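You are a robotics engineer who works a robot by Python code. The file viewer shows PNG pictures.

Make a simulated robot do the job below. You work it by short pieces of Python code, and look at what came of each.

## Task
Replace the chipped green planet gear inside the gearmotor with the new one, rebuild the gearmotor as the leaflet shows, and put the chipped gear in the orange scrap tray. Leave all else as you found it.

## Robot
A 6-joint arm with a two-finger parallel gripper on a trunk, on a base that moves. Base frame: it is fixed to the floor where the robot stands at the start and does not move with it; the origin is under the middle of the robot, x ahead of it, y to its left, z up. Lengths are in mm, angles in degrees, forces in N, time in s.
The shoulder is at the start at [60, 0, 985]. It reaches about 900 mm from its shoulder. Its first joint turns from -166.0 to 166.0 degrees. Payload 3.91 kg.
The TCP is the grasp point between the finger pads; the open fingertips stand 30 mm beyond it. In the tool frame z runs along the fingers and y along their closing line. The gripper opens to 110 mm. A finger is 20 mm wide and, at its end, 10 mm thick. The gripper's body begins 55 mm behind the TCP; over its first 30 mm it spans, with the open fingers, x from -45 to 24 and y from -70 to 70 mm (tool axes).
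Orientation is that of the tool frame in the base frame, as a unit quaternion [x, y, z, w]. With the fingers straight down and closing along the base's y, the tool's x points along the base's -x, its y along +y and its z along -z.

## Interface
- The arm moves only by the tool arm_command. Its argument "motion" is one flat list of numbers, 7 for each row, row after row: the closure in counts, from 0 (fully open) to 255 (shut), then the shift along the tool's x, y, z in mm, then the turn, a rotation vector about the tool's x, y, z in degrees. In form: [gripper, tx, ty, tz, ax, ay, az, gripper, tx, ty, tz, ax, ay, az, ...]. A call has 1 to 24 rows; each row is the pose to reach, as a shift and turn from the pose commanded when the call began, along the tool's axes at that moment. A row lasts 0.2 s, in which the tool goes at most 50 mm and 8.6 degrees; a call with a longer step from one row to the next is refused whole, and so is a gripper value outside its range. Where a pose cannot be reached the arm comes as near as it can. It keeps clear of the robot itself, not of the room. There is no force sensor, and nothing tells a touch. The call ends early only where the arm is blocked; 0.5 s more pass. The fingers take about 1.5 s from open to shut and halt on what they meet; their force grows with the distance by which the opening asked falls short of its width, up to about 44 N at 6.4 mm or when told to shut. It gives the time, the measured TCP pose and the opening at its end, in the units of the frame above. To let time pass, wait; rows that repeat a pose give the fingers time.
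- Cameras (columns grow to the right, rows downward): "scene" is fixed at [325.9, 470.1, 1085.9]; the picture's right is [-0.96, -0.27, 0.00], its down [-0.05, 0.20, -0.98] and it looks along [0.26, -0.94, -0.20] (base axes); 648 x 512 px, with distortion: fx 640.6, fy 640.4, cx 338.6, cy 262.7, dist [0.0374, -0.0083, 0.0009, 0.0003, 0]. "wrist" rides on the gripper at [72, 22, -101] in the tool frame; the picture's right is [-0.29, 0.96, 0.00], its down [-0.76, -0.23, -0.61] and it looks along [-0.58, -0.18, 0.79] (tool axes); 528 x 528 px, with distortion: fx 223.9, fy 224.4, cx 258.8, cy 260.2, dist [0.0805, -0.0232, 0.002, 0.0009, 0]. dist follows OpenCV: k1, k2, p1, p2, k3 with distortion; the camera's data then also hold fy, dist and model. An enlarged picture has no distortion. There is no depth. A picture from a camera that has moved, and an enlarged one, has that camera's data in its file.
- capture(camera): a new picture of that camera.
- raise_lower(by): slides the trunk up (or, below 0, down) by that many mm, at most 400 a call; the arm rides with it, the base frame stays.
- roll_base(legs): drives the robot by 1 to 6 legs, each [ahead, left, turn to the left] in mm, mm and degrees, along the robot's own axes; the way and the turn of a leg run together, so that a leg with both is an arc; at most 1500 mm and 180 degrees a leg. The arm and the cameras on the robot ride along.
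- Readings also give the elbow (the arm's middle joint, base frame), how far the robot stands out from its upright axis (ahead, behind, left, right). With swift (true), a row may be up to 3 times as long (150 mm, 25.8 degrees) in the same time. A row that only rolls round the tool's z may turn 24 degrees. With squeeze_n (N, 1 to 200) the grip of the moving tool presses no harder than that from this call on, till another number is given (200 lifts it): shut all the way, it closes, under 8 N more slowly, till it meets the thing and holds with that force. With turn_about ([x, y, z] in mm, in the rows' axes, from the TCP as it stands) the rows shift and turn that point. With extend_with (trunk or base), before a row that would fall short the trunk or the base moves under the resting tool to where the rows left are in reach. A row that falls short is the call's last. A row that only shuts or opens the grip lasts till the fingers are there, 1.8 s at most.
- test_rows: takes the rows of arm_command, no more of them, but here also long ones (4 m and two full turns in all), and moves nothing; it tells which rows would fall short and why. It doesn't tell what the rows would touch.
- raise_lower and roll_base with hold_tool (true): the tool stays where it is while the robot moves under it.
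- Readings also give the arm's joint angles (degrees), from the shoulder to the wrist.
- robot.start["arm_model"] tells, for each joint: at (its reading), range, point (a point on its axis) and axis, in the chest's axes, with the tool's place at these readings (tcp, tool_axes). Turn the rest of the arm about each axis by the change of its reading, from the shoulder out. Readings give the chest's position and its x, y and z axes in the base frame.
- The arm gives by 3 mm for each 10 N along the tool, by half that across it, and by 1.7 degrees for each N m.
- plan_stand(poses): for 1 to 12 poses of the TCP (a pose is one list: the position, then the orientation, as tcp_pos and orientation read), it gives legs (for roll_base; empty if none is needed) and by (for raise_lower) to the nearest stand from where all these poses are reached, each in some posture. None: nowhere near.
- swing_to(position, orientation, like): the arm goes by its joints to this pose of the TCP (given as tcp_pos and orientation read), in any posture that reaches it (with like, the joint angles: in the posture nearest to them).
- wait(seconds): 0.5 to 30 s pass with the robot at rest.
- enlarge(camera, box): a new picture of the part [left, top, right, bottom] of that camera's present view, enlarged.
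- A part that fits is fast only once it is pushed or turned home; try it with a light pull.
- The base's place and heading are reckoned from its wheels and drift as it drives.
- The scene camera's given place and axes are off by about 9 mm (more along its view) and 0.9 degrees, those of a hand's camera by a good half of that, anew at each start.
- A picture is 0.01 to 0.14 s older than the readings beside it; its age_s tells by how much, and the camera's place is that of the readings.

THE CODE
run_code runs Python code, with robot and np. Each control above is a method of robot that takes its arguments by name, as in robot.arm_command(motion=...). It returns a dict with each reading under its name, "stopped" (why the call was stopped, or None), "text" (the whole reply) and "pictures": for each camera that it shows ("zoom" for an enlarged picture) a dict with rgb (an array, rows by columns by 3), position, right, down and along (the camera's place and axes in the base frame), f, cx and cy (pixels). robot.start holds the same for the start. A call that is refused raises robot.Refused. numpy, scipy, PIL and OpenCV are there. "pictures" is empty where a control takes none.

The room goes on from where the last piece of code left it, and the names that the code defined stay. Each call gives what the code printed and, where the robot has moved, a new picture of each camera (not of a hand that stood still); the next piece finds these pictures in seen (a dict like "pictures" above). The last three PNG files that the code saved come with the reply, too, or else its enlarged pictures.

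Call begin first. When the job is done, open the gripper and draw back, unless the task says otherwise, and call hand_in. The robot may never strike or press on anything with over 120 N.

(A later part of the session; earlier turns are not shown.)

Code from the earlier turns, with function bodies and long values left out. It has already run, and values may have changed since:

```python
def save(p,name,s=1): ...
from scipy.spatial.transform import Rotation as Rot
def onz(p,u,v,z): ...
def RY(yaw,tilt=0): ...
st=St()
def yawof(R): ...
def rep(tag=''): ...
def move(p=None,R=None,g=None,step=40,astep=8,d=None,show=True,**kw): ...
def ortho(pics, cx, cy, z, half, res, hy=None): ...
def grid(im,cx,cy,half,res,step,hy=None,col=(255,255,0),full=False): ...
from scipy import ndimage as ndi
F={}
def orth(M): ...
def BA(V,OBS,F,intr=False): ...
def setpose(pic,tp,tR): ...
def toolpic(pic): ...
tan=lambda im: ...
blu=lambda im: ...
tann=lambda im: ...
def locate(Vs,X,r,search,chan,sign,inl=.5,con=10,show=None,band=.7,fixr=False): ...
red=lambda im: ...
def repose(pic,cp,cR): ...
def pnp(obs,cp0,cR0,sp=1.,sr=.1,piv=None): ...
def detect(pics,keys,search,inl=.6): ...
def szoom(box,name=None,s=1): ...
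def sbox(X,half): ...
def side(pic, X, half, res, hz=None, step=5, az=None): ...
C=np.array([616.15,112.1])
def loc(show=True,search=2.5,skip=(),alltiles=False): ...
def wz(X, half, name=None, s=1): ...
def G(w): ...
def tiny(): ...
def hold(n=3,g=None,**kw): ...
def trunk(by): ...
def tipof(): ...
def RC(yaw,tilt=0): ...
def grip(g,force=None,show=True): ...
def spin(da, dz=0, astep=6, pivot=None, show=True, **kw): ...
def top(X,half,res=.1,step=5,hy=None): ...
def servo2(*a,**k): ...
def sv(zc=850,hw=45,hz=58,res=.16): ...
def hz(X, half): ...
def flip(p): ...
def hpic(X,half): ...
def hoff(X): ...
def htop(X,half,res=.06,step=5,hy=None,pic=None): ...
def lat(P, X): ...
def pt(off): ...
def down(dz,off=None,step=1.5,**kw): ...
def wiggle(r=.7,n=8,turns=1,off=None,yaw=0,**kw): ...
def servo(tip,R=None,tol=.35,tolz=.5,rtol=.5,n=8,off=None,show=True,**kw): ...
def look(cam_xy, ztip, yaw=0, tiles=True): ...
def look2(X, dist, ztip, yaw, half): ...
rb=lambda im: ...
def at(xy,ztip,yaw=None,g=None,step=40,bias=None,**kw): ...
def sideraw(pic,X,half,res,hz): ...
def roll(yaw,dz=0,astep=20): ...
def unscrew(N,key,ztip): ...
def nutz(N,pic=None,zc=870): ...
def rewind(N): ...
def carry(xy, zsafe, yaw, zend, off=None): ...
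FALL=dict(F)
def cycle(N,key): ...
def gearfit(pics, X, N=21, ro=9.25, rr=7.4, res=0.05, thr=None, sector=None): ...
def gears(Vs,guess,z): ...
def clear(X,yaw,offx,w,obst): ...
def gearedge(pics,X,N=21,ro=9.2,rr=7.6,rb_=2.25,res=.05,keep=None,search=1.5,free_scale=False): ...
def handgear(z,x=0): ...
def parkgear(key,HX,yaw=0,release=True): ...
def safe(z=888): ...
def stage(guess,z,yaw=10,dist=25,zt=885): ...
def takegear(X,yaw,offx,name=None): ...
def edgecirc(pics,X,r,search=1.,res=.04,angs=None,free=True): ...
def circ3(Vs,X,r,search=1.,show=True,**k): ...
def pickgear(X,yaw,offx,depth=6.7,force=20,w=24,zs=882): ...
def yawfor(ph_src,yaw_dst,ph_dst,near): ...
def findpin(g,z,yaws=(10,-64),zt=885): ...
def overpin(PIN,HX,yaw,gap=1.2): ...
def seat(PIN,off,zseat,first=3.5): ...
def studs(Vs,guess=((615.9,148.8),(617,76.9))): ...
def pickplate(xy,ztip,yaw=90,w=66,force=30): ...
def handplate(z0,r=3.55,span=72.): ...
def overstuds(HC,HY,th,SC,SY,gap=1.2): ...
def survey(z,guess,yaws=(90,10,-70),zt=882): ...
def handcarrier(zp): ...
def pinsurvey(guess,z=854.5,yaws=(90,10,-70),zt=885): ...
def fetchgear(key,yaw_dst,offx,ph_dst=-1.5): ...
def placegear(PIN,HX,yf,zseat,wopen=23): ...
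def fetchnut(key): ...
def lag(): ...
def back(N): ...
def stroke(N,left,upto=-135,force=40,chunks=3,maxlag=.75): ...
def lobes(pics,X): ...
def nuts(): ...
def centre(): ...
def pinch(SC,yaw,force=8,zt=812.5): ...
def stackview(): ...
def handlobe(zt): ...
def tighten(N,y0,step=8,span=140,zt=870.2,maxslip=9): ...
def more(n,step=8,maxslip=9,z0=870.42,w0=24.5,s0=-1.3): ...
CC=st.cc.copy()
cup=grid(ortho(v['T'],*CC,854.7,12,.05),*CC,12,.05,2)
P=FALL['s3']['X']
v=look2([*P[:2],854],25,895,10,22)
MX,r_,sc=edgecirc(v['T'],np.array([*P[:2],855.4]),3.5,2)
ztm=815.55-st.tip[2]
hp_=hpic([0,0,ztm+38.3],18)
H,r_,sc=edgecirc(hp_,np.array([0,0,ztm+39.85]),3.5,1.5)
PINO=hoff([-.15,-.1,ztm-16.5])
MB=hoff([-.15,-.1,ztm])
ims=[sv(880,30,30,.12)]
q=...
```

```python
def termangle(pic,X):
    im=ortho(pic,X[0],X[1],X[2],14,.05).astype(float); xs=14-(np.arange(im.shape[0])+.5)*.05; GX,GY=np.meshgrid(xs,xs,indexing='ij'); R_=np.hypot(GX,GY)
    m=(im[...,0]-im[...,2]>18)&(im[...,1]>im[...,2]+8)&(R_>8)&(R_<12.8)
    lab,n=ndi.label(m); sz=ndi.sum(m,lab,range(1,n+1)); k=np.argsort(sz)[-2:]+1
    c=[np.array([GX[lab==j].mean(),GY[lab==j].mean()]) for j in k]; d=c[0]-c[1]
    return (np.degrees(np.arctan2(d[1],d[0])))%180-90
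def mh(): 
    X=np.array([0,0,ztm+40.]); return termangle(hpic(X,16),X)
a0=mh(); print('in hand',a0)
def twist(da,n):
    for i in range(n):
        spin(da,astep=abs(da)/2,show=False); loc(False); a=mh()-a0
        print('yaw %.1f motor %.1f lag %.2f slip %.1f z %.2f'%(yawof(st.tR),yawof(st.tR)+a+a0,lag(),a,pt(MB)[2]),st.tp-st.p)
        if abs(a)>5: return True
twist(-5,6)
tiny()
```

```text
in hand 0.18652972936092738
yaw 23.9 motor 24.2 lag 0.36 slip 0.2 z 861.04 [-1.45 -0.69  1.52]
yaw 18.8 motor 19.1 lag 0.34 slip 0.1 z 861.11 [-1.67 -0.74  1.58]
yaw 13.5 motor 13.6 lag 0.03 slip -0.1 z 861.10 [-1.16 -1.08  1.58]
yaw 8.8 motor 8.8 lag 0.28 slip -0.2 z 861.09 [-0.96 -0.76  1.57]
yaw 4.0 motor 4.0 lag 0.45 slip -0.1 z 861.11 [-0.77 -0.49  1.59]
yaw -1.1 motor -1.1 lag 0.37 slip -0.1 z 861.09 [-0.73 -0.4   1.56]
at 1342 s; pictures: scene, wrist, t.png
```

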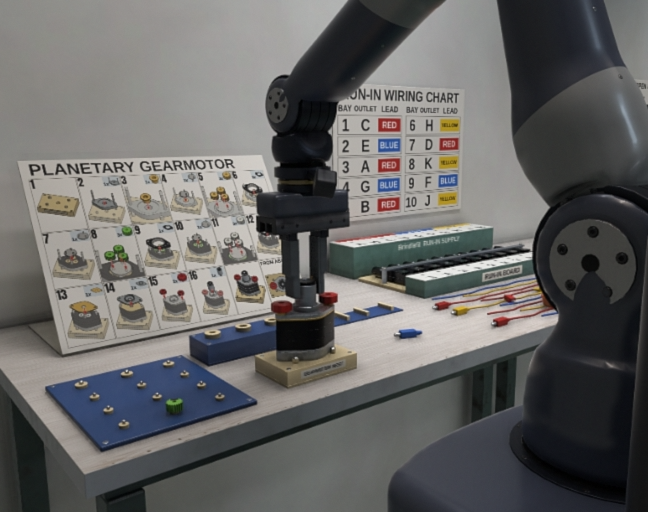

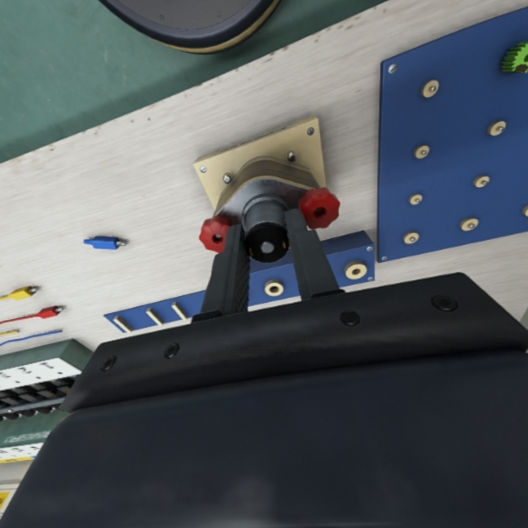

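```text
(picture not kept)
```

```python
def gapview(): 
    X=np.array([*C,848]); return side(szoom(sbox(X,62)),X,22,.13,58,5)
ims=[gapview()]
down(-3,MB,step=1); ims.append(gapview())
down(-2.5,MB,step=1); ims.append(gapview())
save(np.hstack(ims),'a.png')
```

```text
down -3: at [616.37 111.48 862.56] true-cmd [-0.94 -0.65  0.04] rot [-0.24  0.12  0.26] n 15 w 26.9
down -2.5: at [617.12 111.9  864.82] true-cmd [-0.2  -0.22 -0.2 ] rot [-0.25  0.1   0.25] n 15 w 26.9
at 1343 s; pictures: scene, wrist, a.png
```

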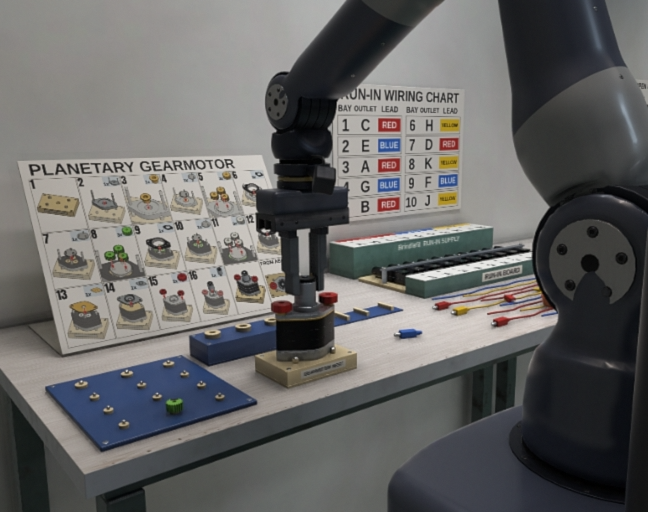

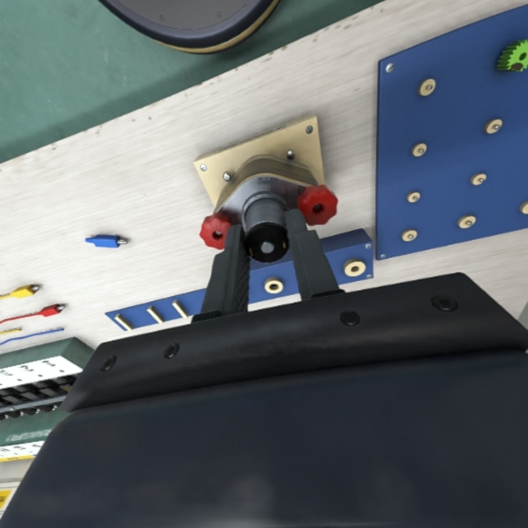

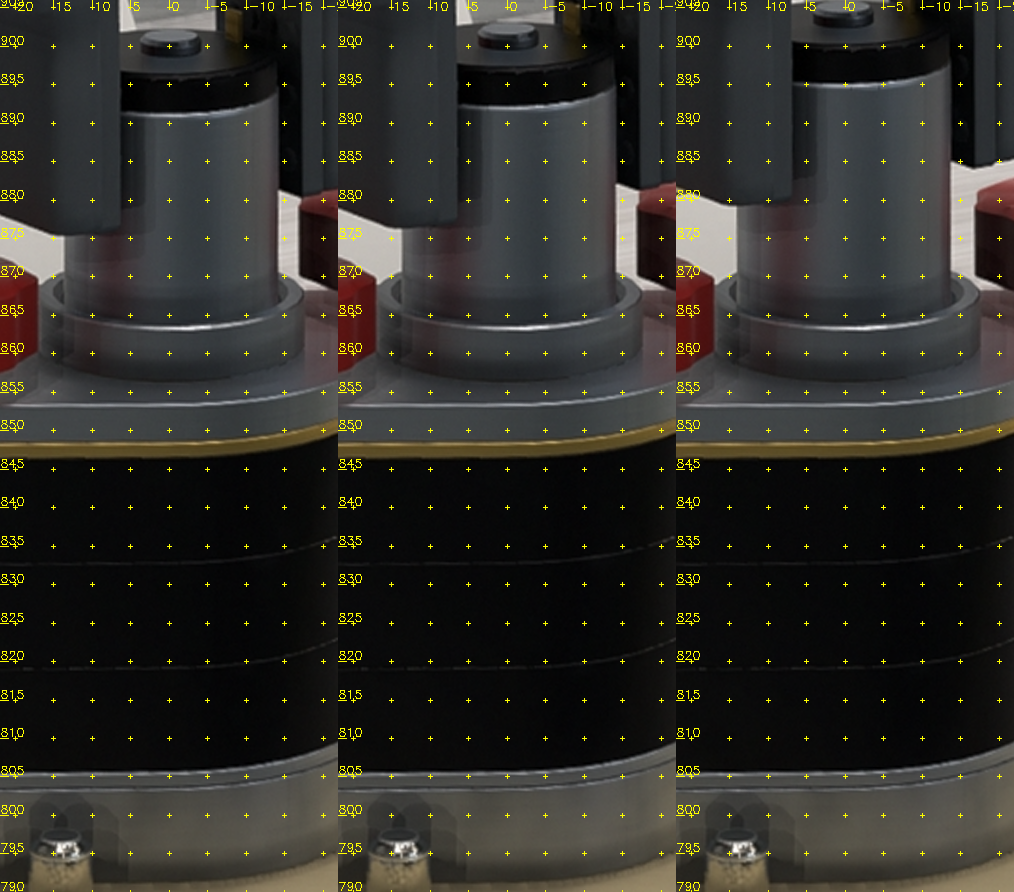

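```python
loc()
print(pt(MB), mh(), a0)
save(sv(862,45,58,.14),'a.png')
save(robot.capture(camera='scene')['pictures']['scene'],'b.png',1.5)
save(st.cap,'c.png',1.5)
import glob,os
print(sorted(glob.glob('*.png')))
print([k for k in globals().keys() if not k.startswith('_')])
```

```text
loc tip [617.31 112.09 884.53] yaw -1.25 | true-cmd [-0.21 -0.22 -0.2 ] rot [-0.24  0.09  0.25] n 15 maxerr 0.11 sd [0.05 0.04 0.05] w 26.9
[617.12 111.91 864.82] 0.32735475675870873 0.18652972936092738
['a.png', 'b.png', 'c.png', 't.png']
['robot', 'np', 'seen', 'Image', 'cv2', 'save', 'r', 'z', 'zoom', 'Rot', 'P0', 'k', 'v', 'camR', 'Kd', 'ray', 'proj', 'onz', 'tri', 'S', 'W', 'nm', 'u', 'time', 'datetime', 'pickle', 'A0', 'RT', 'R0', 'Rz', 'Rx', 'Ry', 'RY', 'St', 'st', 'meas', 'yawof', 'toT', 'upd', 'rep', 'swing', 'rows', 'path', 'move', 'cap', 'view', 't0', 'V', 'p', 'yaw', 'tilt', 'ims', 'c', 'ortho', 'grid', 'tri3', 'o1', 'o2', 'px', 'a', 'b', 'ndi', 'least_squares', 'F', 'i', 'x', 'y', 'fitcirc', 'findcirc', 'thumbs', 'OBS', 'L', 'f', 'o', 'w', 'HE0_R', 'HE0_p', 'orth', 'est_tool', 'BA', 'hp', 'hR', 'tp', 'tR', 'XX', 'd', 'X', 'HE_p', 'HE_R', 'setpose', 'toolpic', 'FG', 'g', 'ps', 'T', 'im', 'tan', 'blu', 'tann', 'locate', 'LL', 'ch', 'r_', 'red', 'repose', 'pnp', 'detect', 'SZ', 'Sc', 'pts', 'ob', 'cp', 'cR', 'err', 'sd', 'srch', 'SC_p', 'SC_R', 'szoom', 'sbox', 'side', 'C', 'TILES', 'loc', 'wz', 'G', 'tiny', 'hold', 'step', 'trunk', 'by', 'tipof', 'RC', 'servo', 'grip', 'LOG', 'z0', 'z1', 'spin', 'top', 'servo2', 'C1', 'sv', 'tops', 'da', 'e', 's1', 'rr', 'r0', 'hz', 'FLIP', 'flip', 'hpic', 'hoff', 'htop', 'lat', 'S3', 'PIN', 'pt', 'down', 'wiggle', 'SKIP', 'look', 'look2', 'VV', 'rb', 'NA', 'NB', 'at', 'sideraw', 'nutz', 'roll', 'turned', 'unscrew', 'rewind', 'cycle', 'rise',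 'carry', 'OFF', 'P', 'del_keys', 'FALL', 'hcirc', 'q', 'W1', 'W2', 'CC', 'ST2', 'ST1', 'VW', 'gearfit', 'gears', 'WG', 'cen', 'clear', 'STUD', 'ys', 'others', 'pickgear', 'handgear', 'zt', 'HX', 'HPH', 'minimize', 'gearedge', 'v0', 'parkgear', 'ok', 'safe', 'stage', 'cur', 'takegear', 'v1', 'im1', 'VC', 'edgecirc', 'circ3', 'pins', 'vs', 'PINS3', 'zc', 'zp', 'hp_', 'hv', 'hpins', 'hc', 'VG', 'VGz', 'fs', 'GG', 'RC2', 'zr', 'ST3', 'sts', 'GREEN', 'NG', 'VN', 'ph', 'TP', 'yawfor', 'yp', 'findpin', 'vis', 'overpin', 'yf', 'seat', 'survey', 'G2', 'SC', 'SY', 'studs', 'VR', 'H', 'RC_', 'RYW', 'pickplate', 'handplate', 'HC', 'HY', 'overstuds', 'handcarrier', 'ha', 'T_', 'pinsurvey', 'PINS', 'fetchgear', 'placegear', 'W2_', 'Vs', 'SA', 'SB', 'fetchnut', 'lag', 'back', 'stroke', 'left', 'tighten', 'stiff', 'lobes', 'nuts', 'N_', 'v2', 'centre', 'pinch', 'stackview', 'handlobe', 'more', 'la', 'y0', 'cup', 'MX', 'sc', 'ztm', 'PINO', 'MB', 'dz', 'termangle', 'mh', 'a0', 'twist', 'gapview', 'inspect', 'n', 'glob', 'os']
at 1343 s; pictures: a.png, b.png, c.png
```

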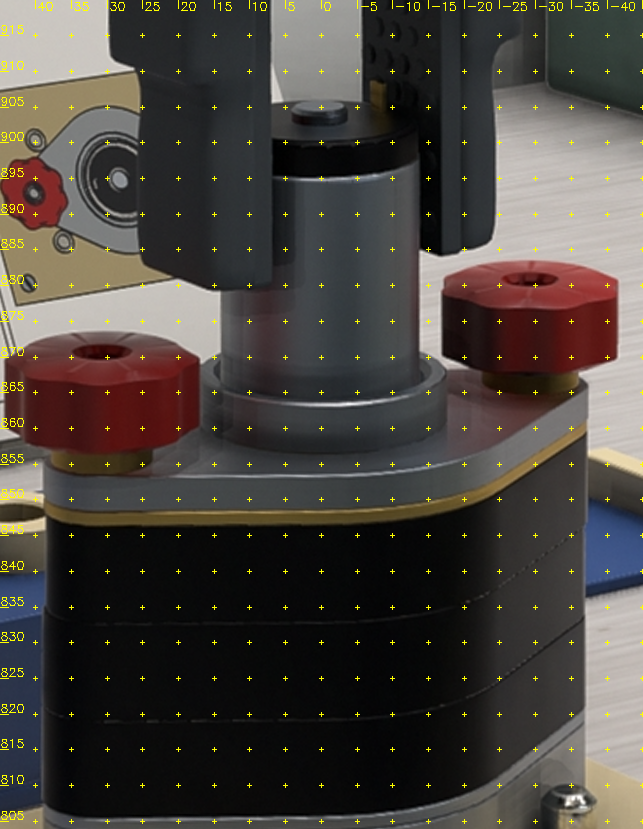

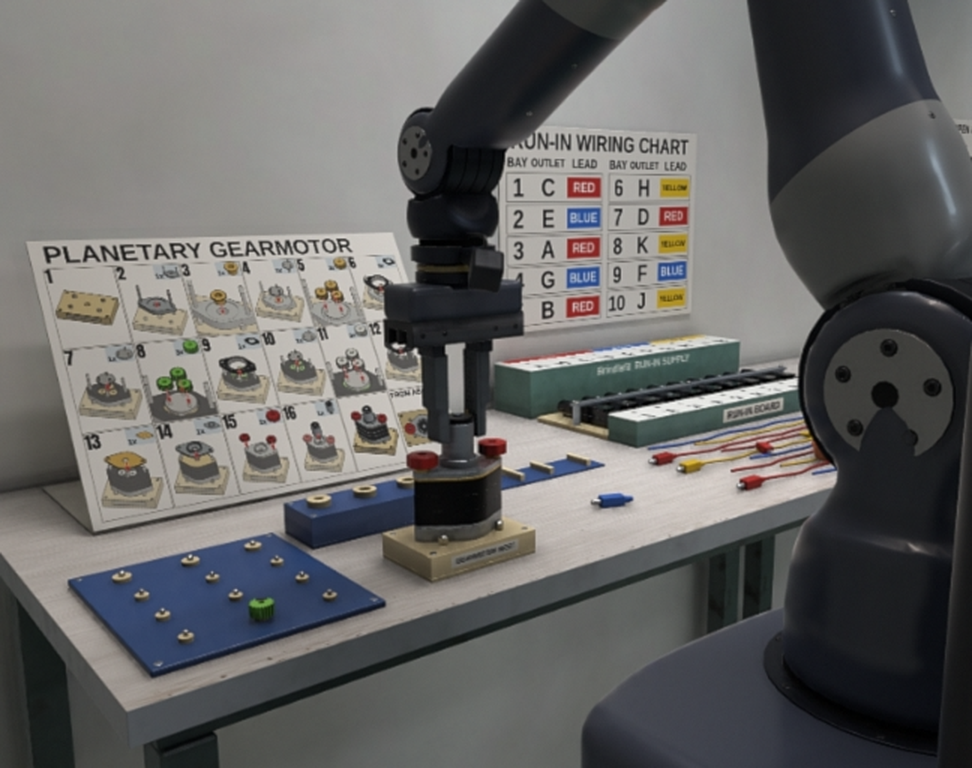

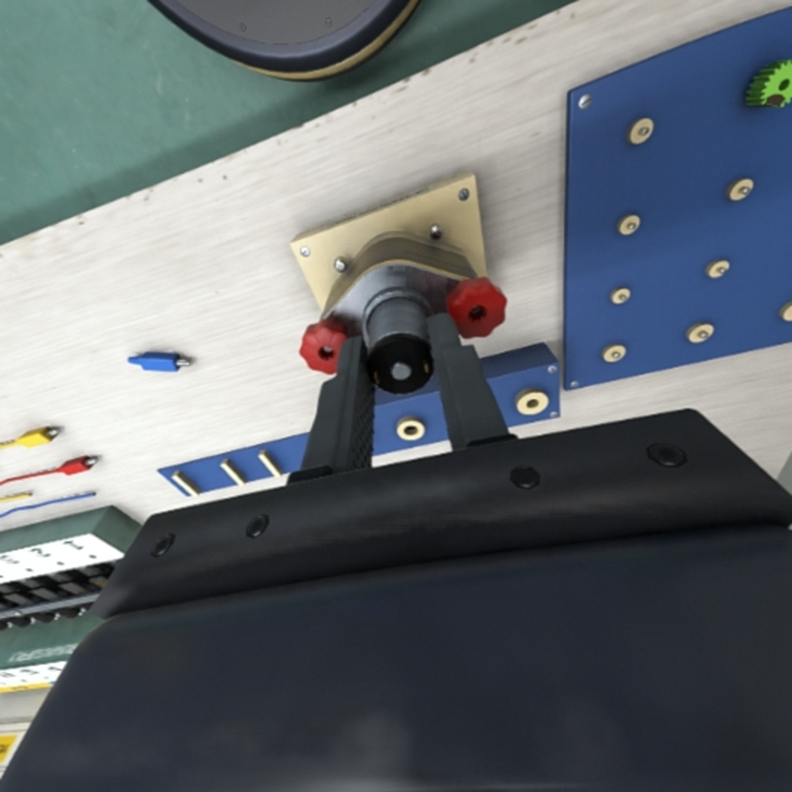

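```python
z1=robot.enlarge(camera='scene',box=[180,255,250,325])['pictures']['zoom']; save(z1,'a.png',1.5)
z2=robot.enlarge(camera='scene',box=[225,245,305,325])['pictures']['zoom']; save(z2,'b.png',1.5)
z3=robot.enlarge(camera='scene',box=[135,262,205,332])['pictures']['zoom']; save(z3,'c.png',1.5)
```

```text
at 1343 s; pictures: a.png, b.png, c.png
```

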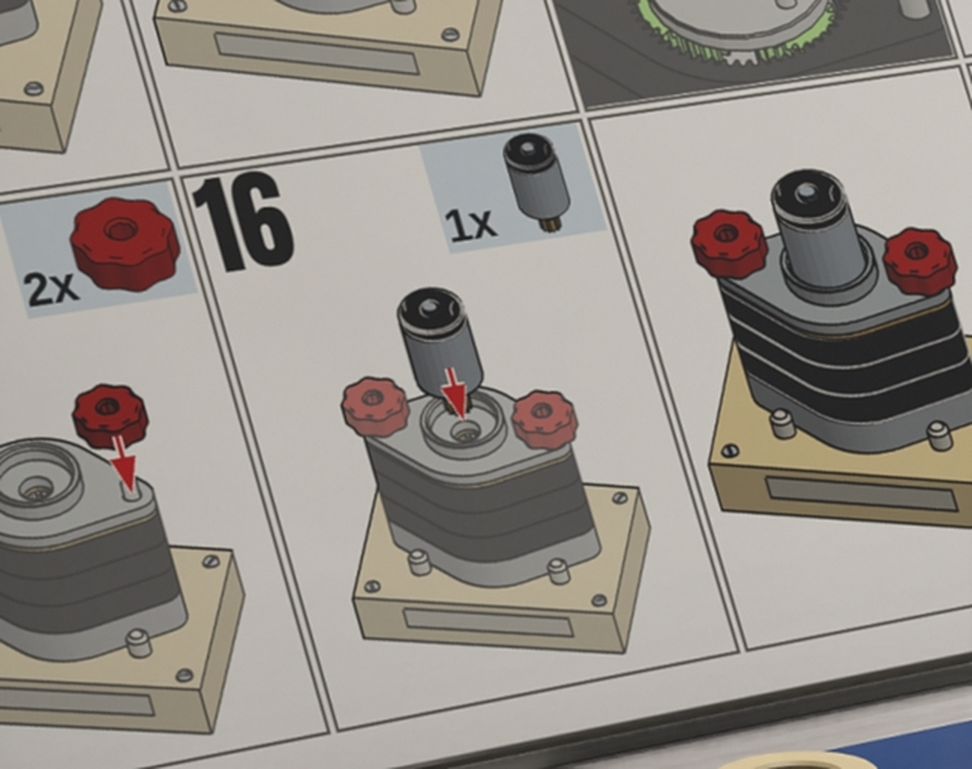

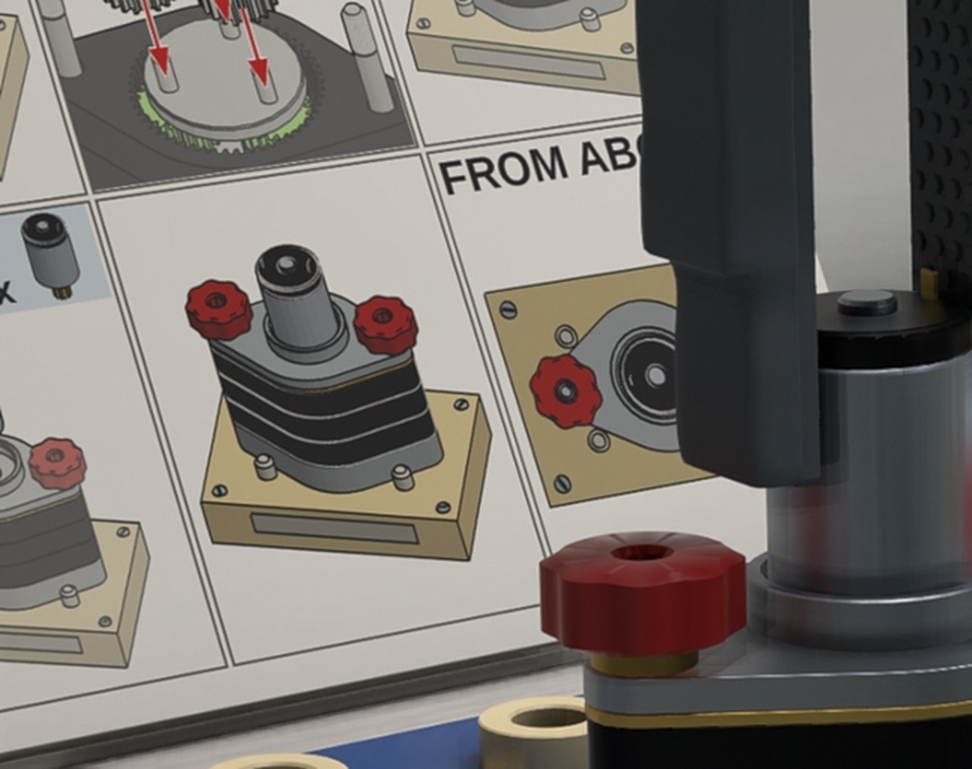

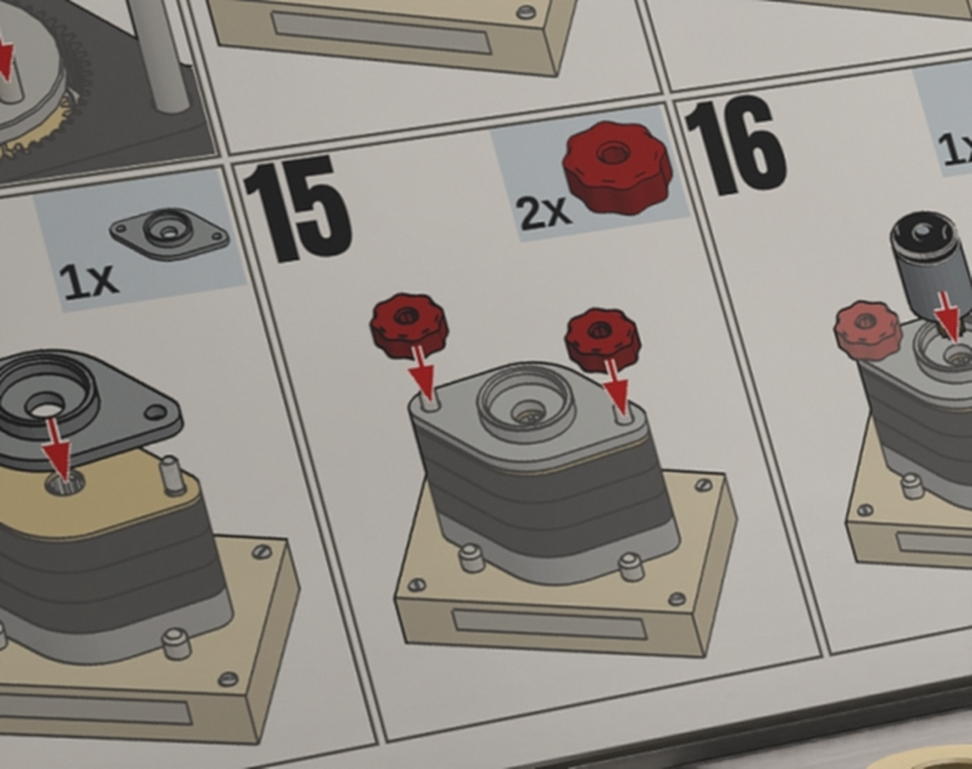

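```python
move(d=[-.5,-.1,0],show=False)
down(3.0,MB)
for i in range(4):
    down(1.5,MB)
save(sv(862,45,58,.14),'a.png')
```

```text
down 3.0: at [616.24 111.31 861.51] true-cmd [-0.57 -0.74 -0.52] rot [-0.21  0.12  0.26] n 15 w 26.9
down 1.5: at [616.34 111.4  861.16] true-cmd [-0.43 -0.64  0.64] rot [-0.23  0.16  0.26] n 15 w 26.9
down 1.5: at [616.31 111.29 861.1 ] true-cmd [-0.55 -0.83  2.08] rot [-0.14  0.05  0.25] n 15 w 26.9
down 1.5: at [616.35 111.24 861.03] true-cmd [-0.52 -0.88  3.51] rot [-0.14  0.04  0.25] n 15 w 26.9
down 1.5: at [616.58 111.75 860.85] true-cmd [-0.36 -0.39  4.83] rot [-0.11 -0.04  0.25] n 15 w 26.9
at 1346 s; pictures: scene, wrist, a.png
```

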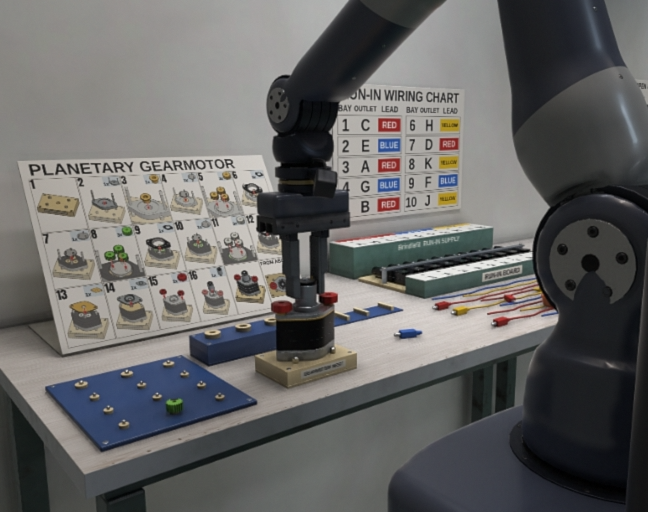

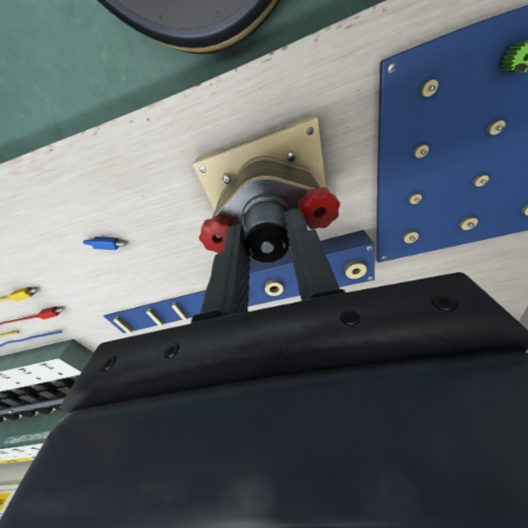

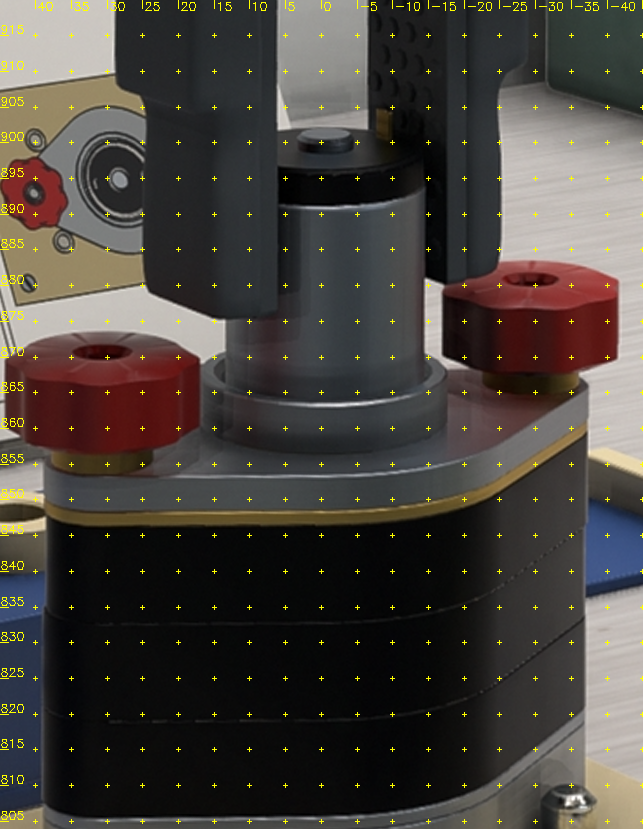

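```python
down(-3,MB); down(-2,MB)
im0=gapview()
down(-1.5,MB); down(-1.5,MB)
im1=gapview()
save(np.hstack([np.array(im0),np.array(im1)]),'a.png')
```

```text
down -3: at [616.56 111.76 860.88] true-cmd [-0.39 -0.38  1.86] rot [-0.11 -0.05  0.24] n 15 w 26.9
down -2: at [616.55 111.78 860.88] true-cmd [-0.38 -0.36 -0.15] rot [-0.11 -0.02  0.24] n 15 w 26.9
down -1.5: at [616.43 111.84 860.94] true-cmd [-0.57 -0.27 -1.58] rot [-0.14 -0.11  0.25] n 15 w 26.9
down -1.5: at [616.44 111.88 861.  ] true-cmd [-0.48 -0.25 -3.02] rot [-0.12 -0.01  0.3 ] n 15 w 26.9
at 1348 s; pictures: scene, wrist, a.png
```

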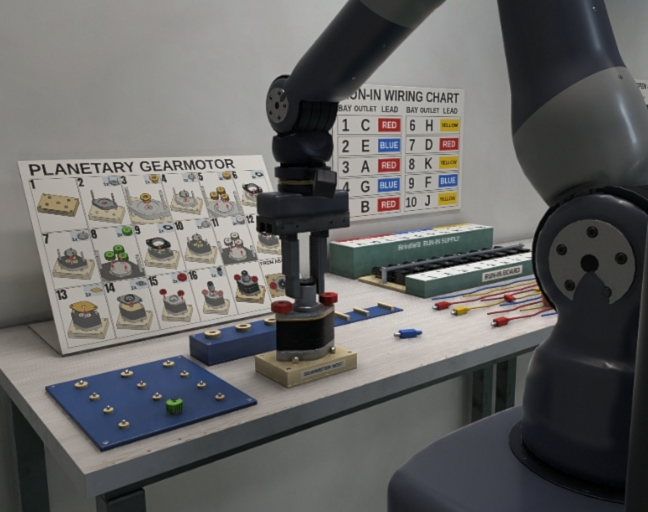

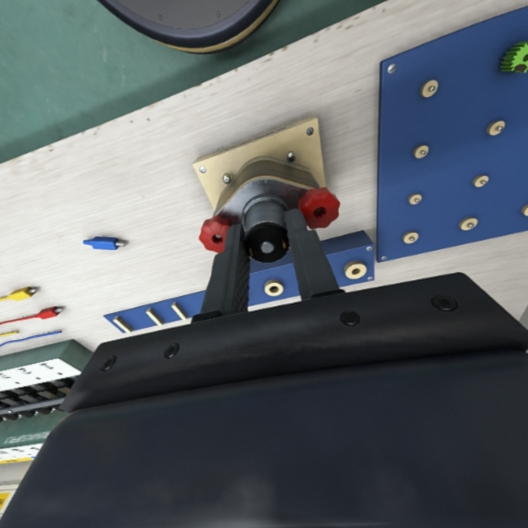

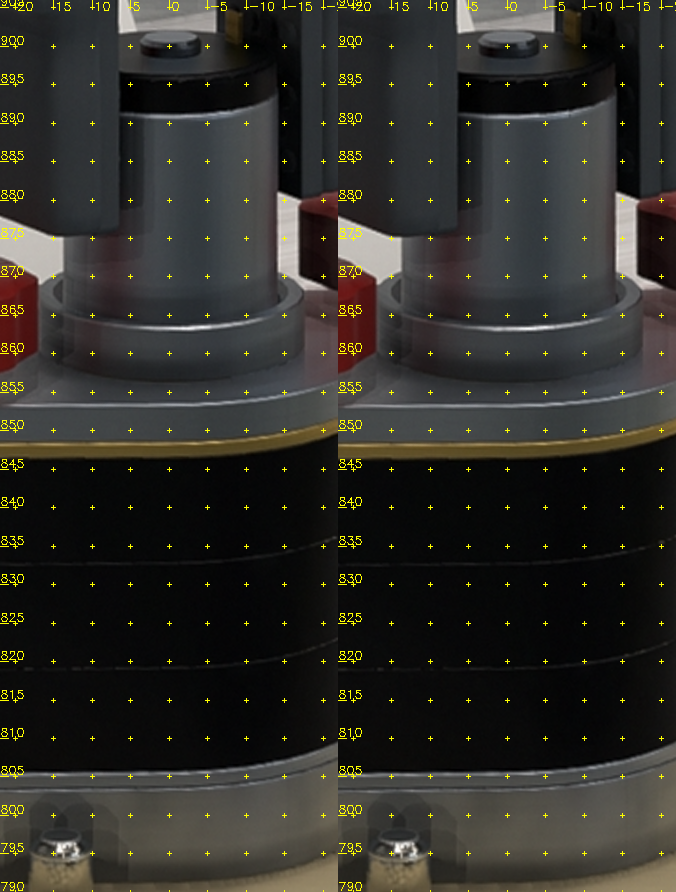

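```python
down(3,MB); down(3,MB); down(2.5,MB)
down(-3,MB); down(-2.3,MB)
print('motor angle',yawof(st.tR)+mh())
grip(G(42),200)
move(d=[0,0,45],step=10,show=False); loc()
im1=gapview()
save(im1,'a.png'); save(stackview(),'b.png')
```

```text
down 3: at [616.41 112.07 860.9 ] true-cmd [-0.44 -0.12 -0.12] rot [-0.05  0.07  0.29] n 15 w 26.9
down 3: at [616.29 112.13 860.88] true-cmd [-0.69 -0.02  2.86] rot [-0.1  -0.08  0.27] n 15 w 26.9
down 2.5: at [616.39 112.1  860.84] true-cmd [-0.49 -0.09  5.31] rot [-0.05  0.03  0.26] n 15 w 26.9
down -3: at [616.4  112.1  860.86] true-cmd [-0.47 -0.08  2.34] rot [-0.06  0.05  0.26] n 15 w 26.9
down -2.3: at [616.36 112.06 860.87] true-cmd [-0.53 -0.15  0.05] rot [-0.03  0.02  0.26] n 15 w 26.9
motor angle -1.3184754771406728
grip 41.8
loc tip [615.98 111.87 925.85] yaw -1.56 | true-cmd [-1.11 -0.49  0.32] rot [ 0.04 -0.04 -0.06] n 18 maxerr 0.07 sd [0.07 0.05 0.06] w 41.8
at 1353 s; pictures: scene, wrist, a.png, b.png
```

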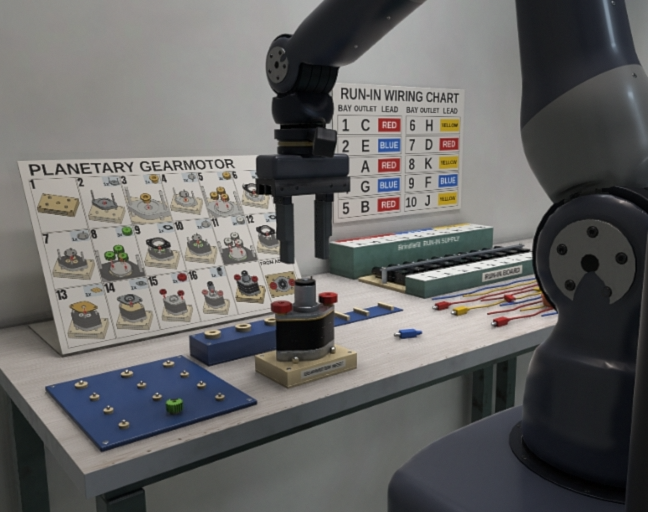

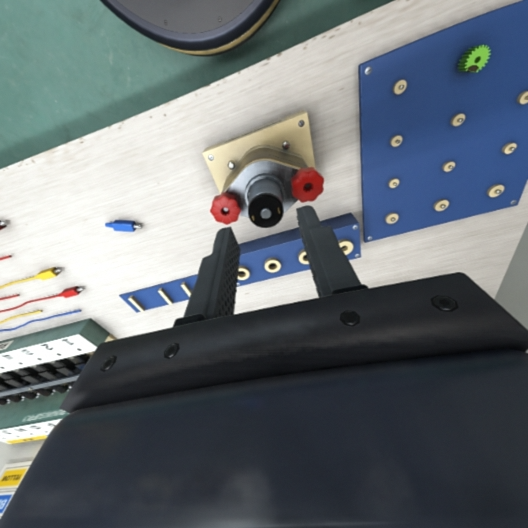

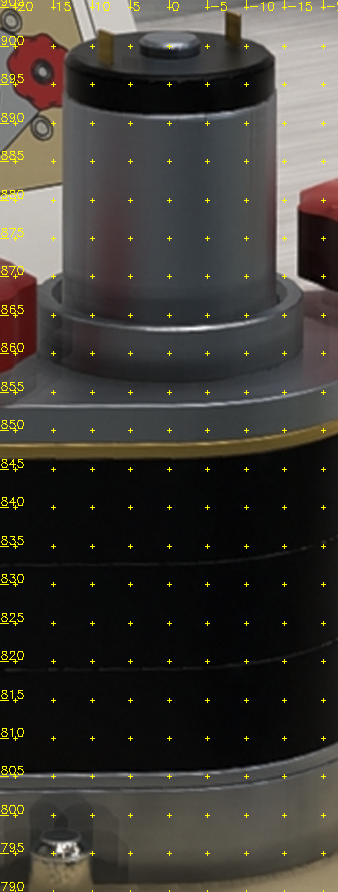

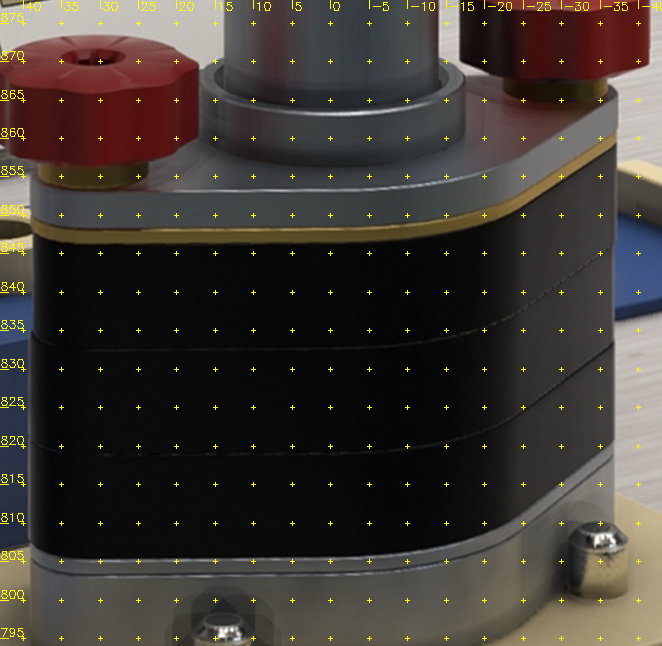

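```python
safe(960)
at([620,-200],960,-20,step=30)
rep()
loc()
save(st.cap,'a.png',1.6)
```

```text
 cmd [ 620.6 -199.6  989.8] yaw -20.0 | meas-cmd [-1.91 -1.98 -0.4 ] rot [-0.08 -0.24  0.28] w 41.8 stop None t 1357.5
loc tip [ 619.44 -201.05  959.36] yaw -19.71 | true-cmd [-1.23 -1.43 -0.44] rot [-0.03 -0.13  0.29] n 2 maxerr 0.09 sd [0.39 0.41 0.54] w 41.8
at 1358 s; pictures: scene, wrist, a.png
```

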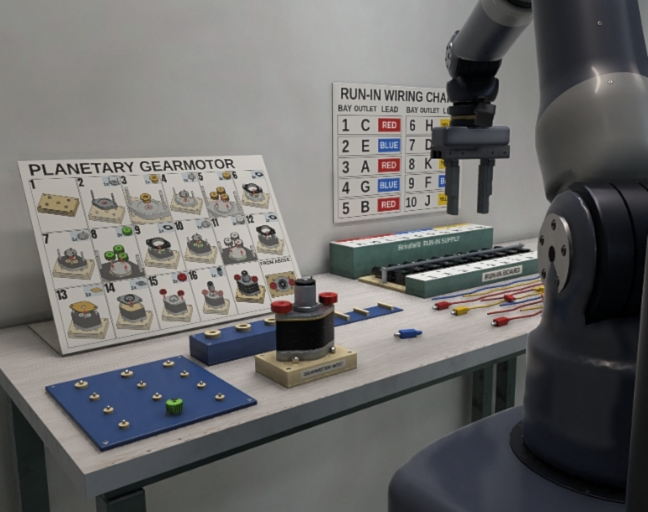

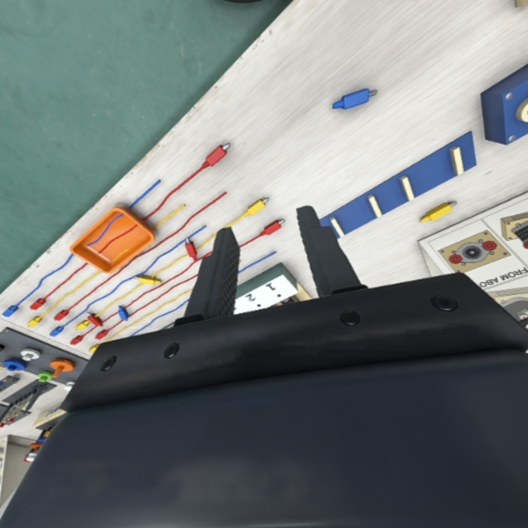

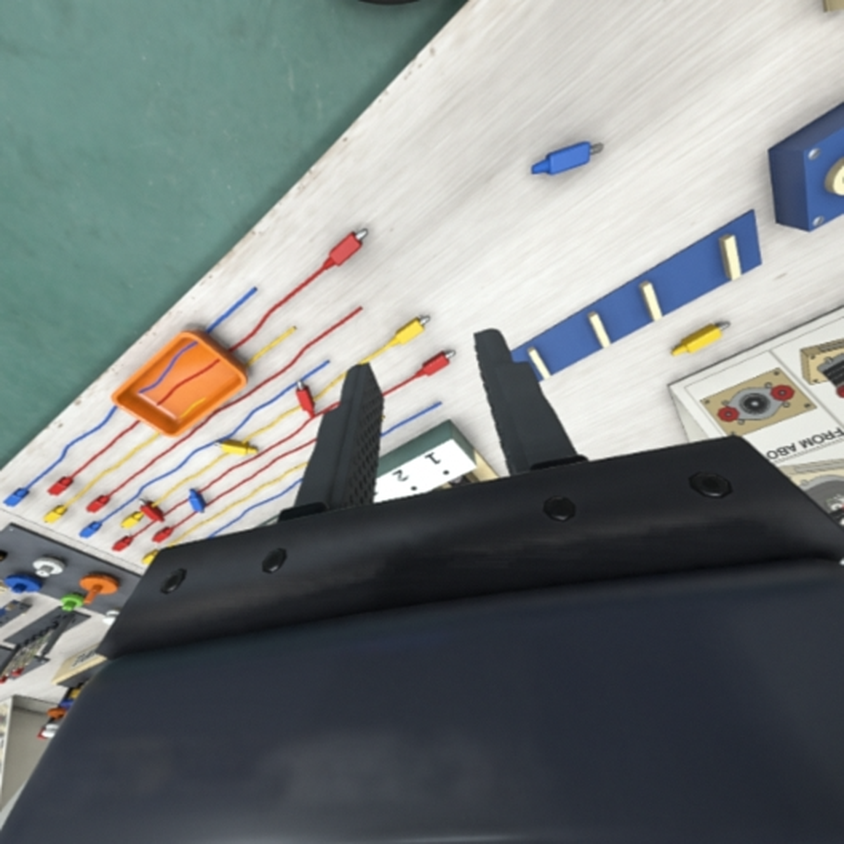

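```python
TR0=onz(st.cap,[113,239],790); print(TR0)
vA=wz(TR0,80); 
save(grid(ortho(vA,TR0[0],TR0[1],795,80,.25),TR0[0],TR0[1],80,.25,10),'a.png')
def testp(p,R):
    m=[float(st.grip)]+list(map(float,st.R.T@(np.array(p)-st.p)))+list(map(float,Rot.from_matrix(st.R.T@R).as_rotvec(degrees=True)))
    return robot.test_rows(motion=m)['text']
for yw in (-20,-50,-90):
    print(yw,testp([TR0[0],TR0[1],815],RY(yw)))
    print(yw,testp([TR0[0],TR0[1],920],RY(yw)))
print(st.r['text'])
```

```text
Traceback (most recent call last):
  File "code121", line 1, in <module>
    TR0=onz(st.cap,[113,239],790); print(TR0)
TypeError: onz() missing 1 required positional argument: 'z'
at 1358 s; pictures: none, as the robot has not moved
```

```python
TR0=onz(st.cap,113,239,790); print(TR0)
vA=wz(TR0,80); 
save(grid(ortho(vA,TR0[0],TR0[1],795,80,.25),TR0[0],TR0[1],80,.25,10),'a.png')
def testp(p,R):
    m=[float(st.grip)]+list(map(float,st.R.T@(np.array(p)-st.p)))+list(map(float,Rot.from_matrix(st.R.T@R).as_rotvec(degrees=True)))
    return robot.test_rows(motion=m)['text']
for yw in (-20,-50,-90):
    print(yw,testp([TR0[0],TR0[1],815],RY(yw)))
    print(yw,testp([TR0[0],TR0[1],920],RY(yw)))
print(st.r['text'])
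```

```text
[ 577.6  -452.78  790.  ]
-20 every row is in reach
-20 every row is in reach
-50 every row is in reach
-50 every row is in reach
-90 every row is in reach
-90 every row is in reach
time: 1357.5
tcp_pos: [371.4, -534.3, 989.4]
orientation: [0.476, 0.879, -0.001, 0.002]
gripper_width: 41.8
joint angles: [34.8, 32.5, 0.0, 72.5, 0.1, 75.0, -15.4]
elbow: [276.6, -233.7, 1309.5]
joints allow a turn about the tool's z of: [180.0, -150.0]
trunk travel left (down, up): [-428.0, 162.0]
robot x, y, heading: [177.7, -31.7, -37.7]
stands out: [514.0, 296.0, 296.0, 339.0]
chest position: [175.8, -33.9, 986.4]
chest axes: [[0.7945, -0.6073, -0.0006], [0.6073, 0.7945, 0.0002], [0.0004, -0.0005, 1.0]]
at 1358 s; pictures: scene, wrist, a.png
```

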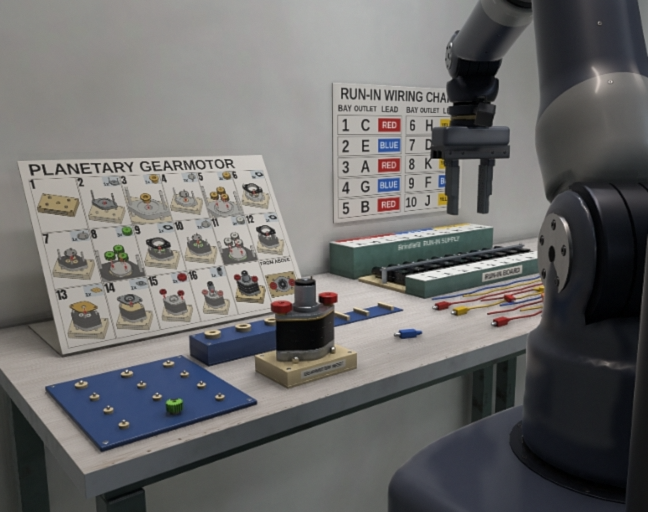

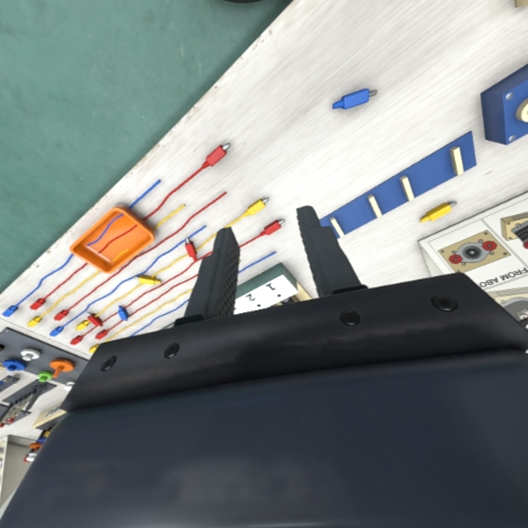

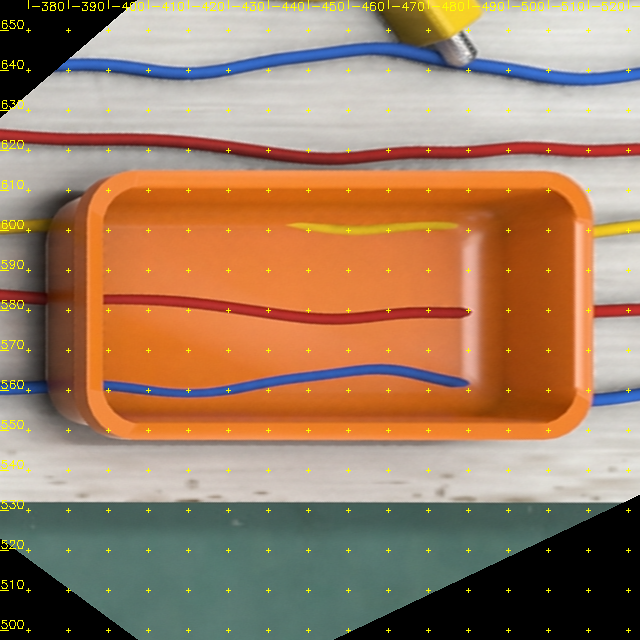

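```python
capA=st.cap
at([640,-450],930,0,step=30); loc()
vB=wz([581,-450,790],90)
ims=[]
for zz in (795,803):
    ims.append(np.vstack([grid(ortho(v_,581,-452,zz,45,.25,80),581,-452,45,.25,10,80) for v_ in (vA,vB)]))
save(np.hstack(ims),'a.png')
```

```text
NO LANDMARKS
loc tip [ 639.89 -449.88  929.6 ] yaw 0.17 | true-cmd [-0.81 -0.32 -0.2 ] rot [ 0.07 -0.19  0.17] n 0 maxerr 0.00 sd [1. 1. 1.] w 41.8
at 1361 s; pictures: scene, wrist, a.png
```

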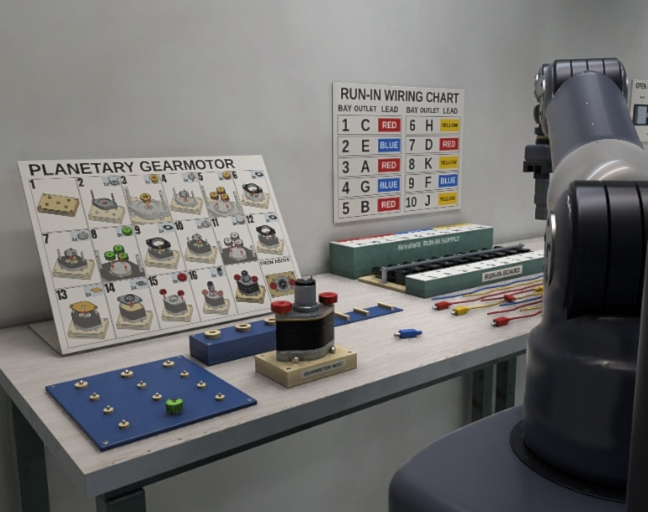

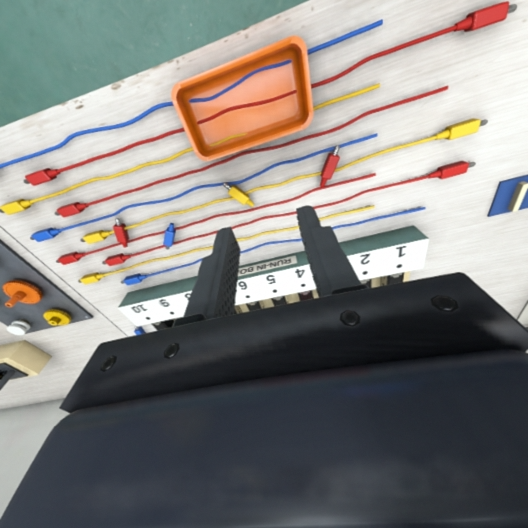

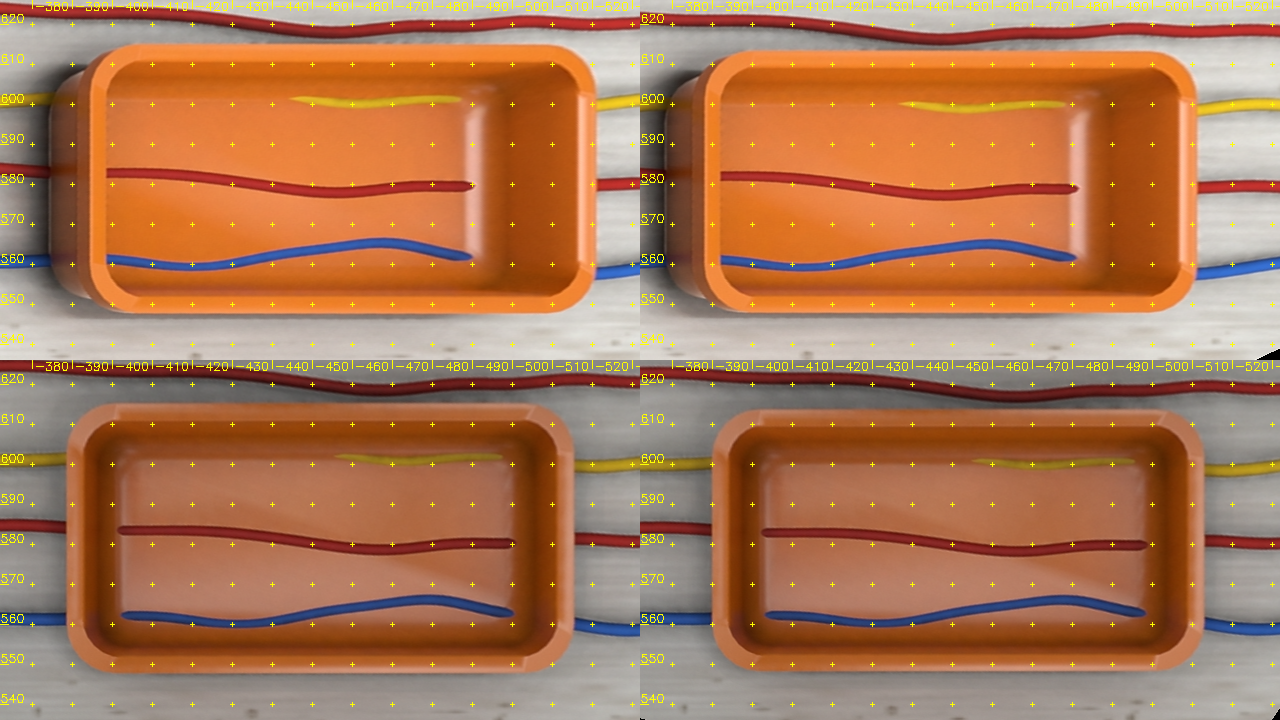

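```python
print(FALL['p01'])
at([620,-150],945,0,step=35)
at([620,200],945,0,step=35)
at([600,307],900,0,step=30)
at([589.35,307.2],850,0,G(26),step=20); loc()
XG=np.array([589.35,307.2,798.4])
save(top(XG,16,.06),'a.png')
save(side(szoom(sbox([589.35,307.2,792],22)),[589.35,307.2,792],20,.07,16,2),'b.png')
```

```text
{'X': array([589.35, 307.2 , 788.99]), 'r': 5.05}
loc tip [589.29 307.39 849.66] yaw 0.09 | true-cmd [-0.67 -0.06 -0.14] rot [-0.28 -0.01  0.09] n 12 maxerr 0.13 sd [0.03 0.04 0.05] w 25.6
at 1369 s; pictures: scene, wrist, a.png, b.png
```

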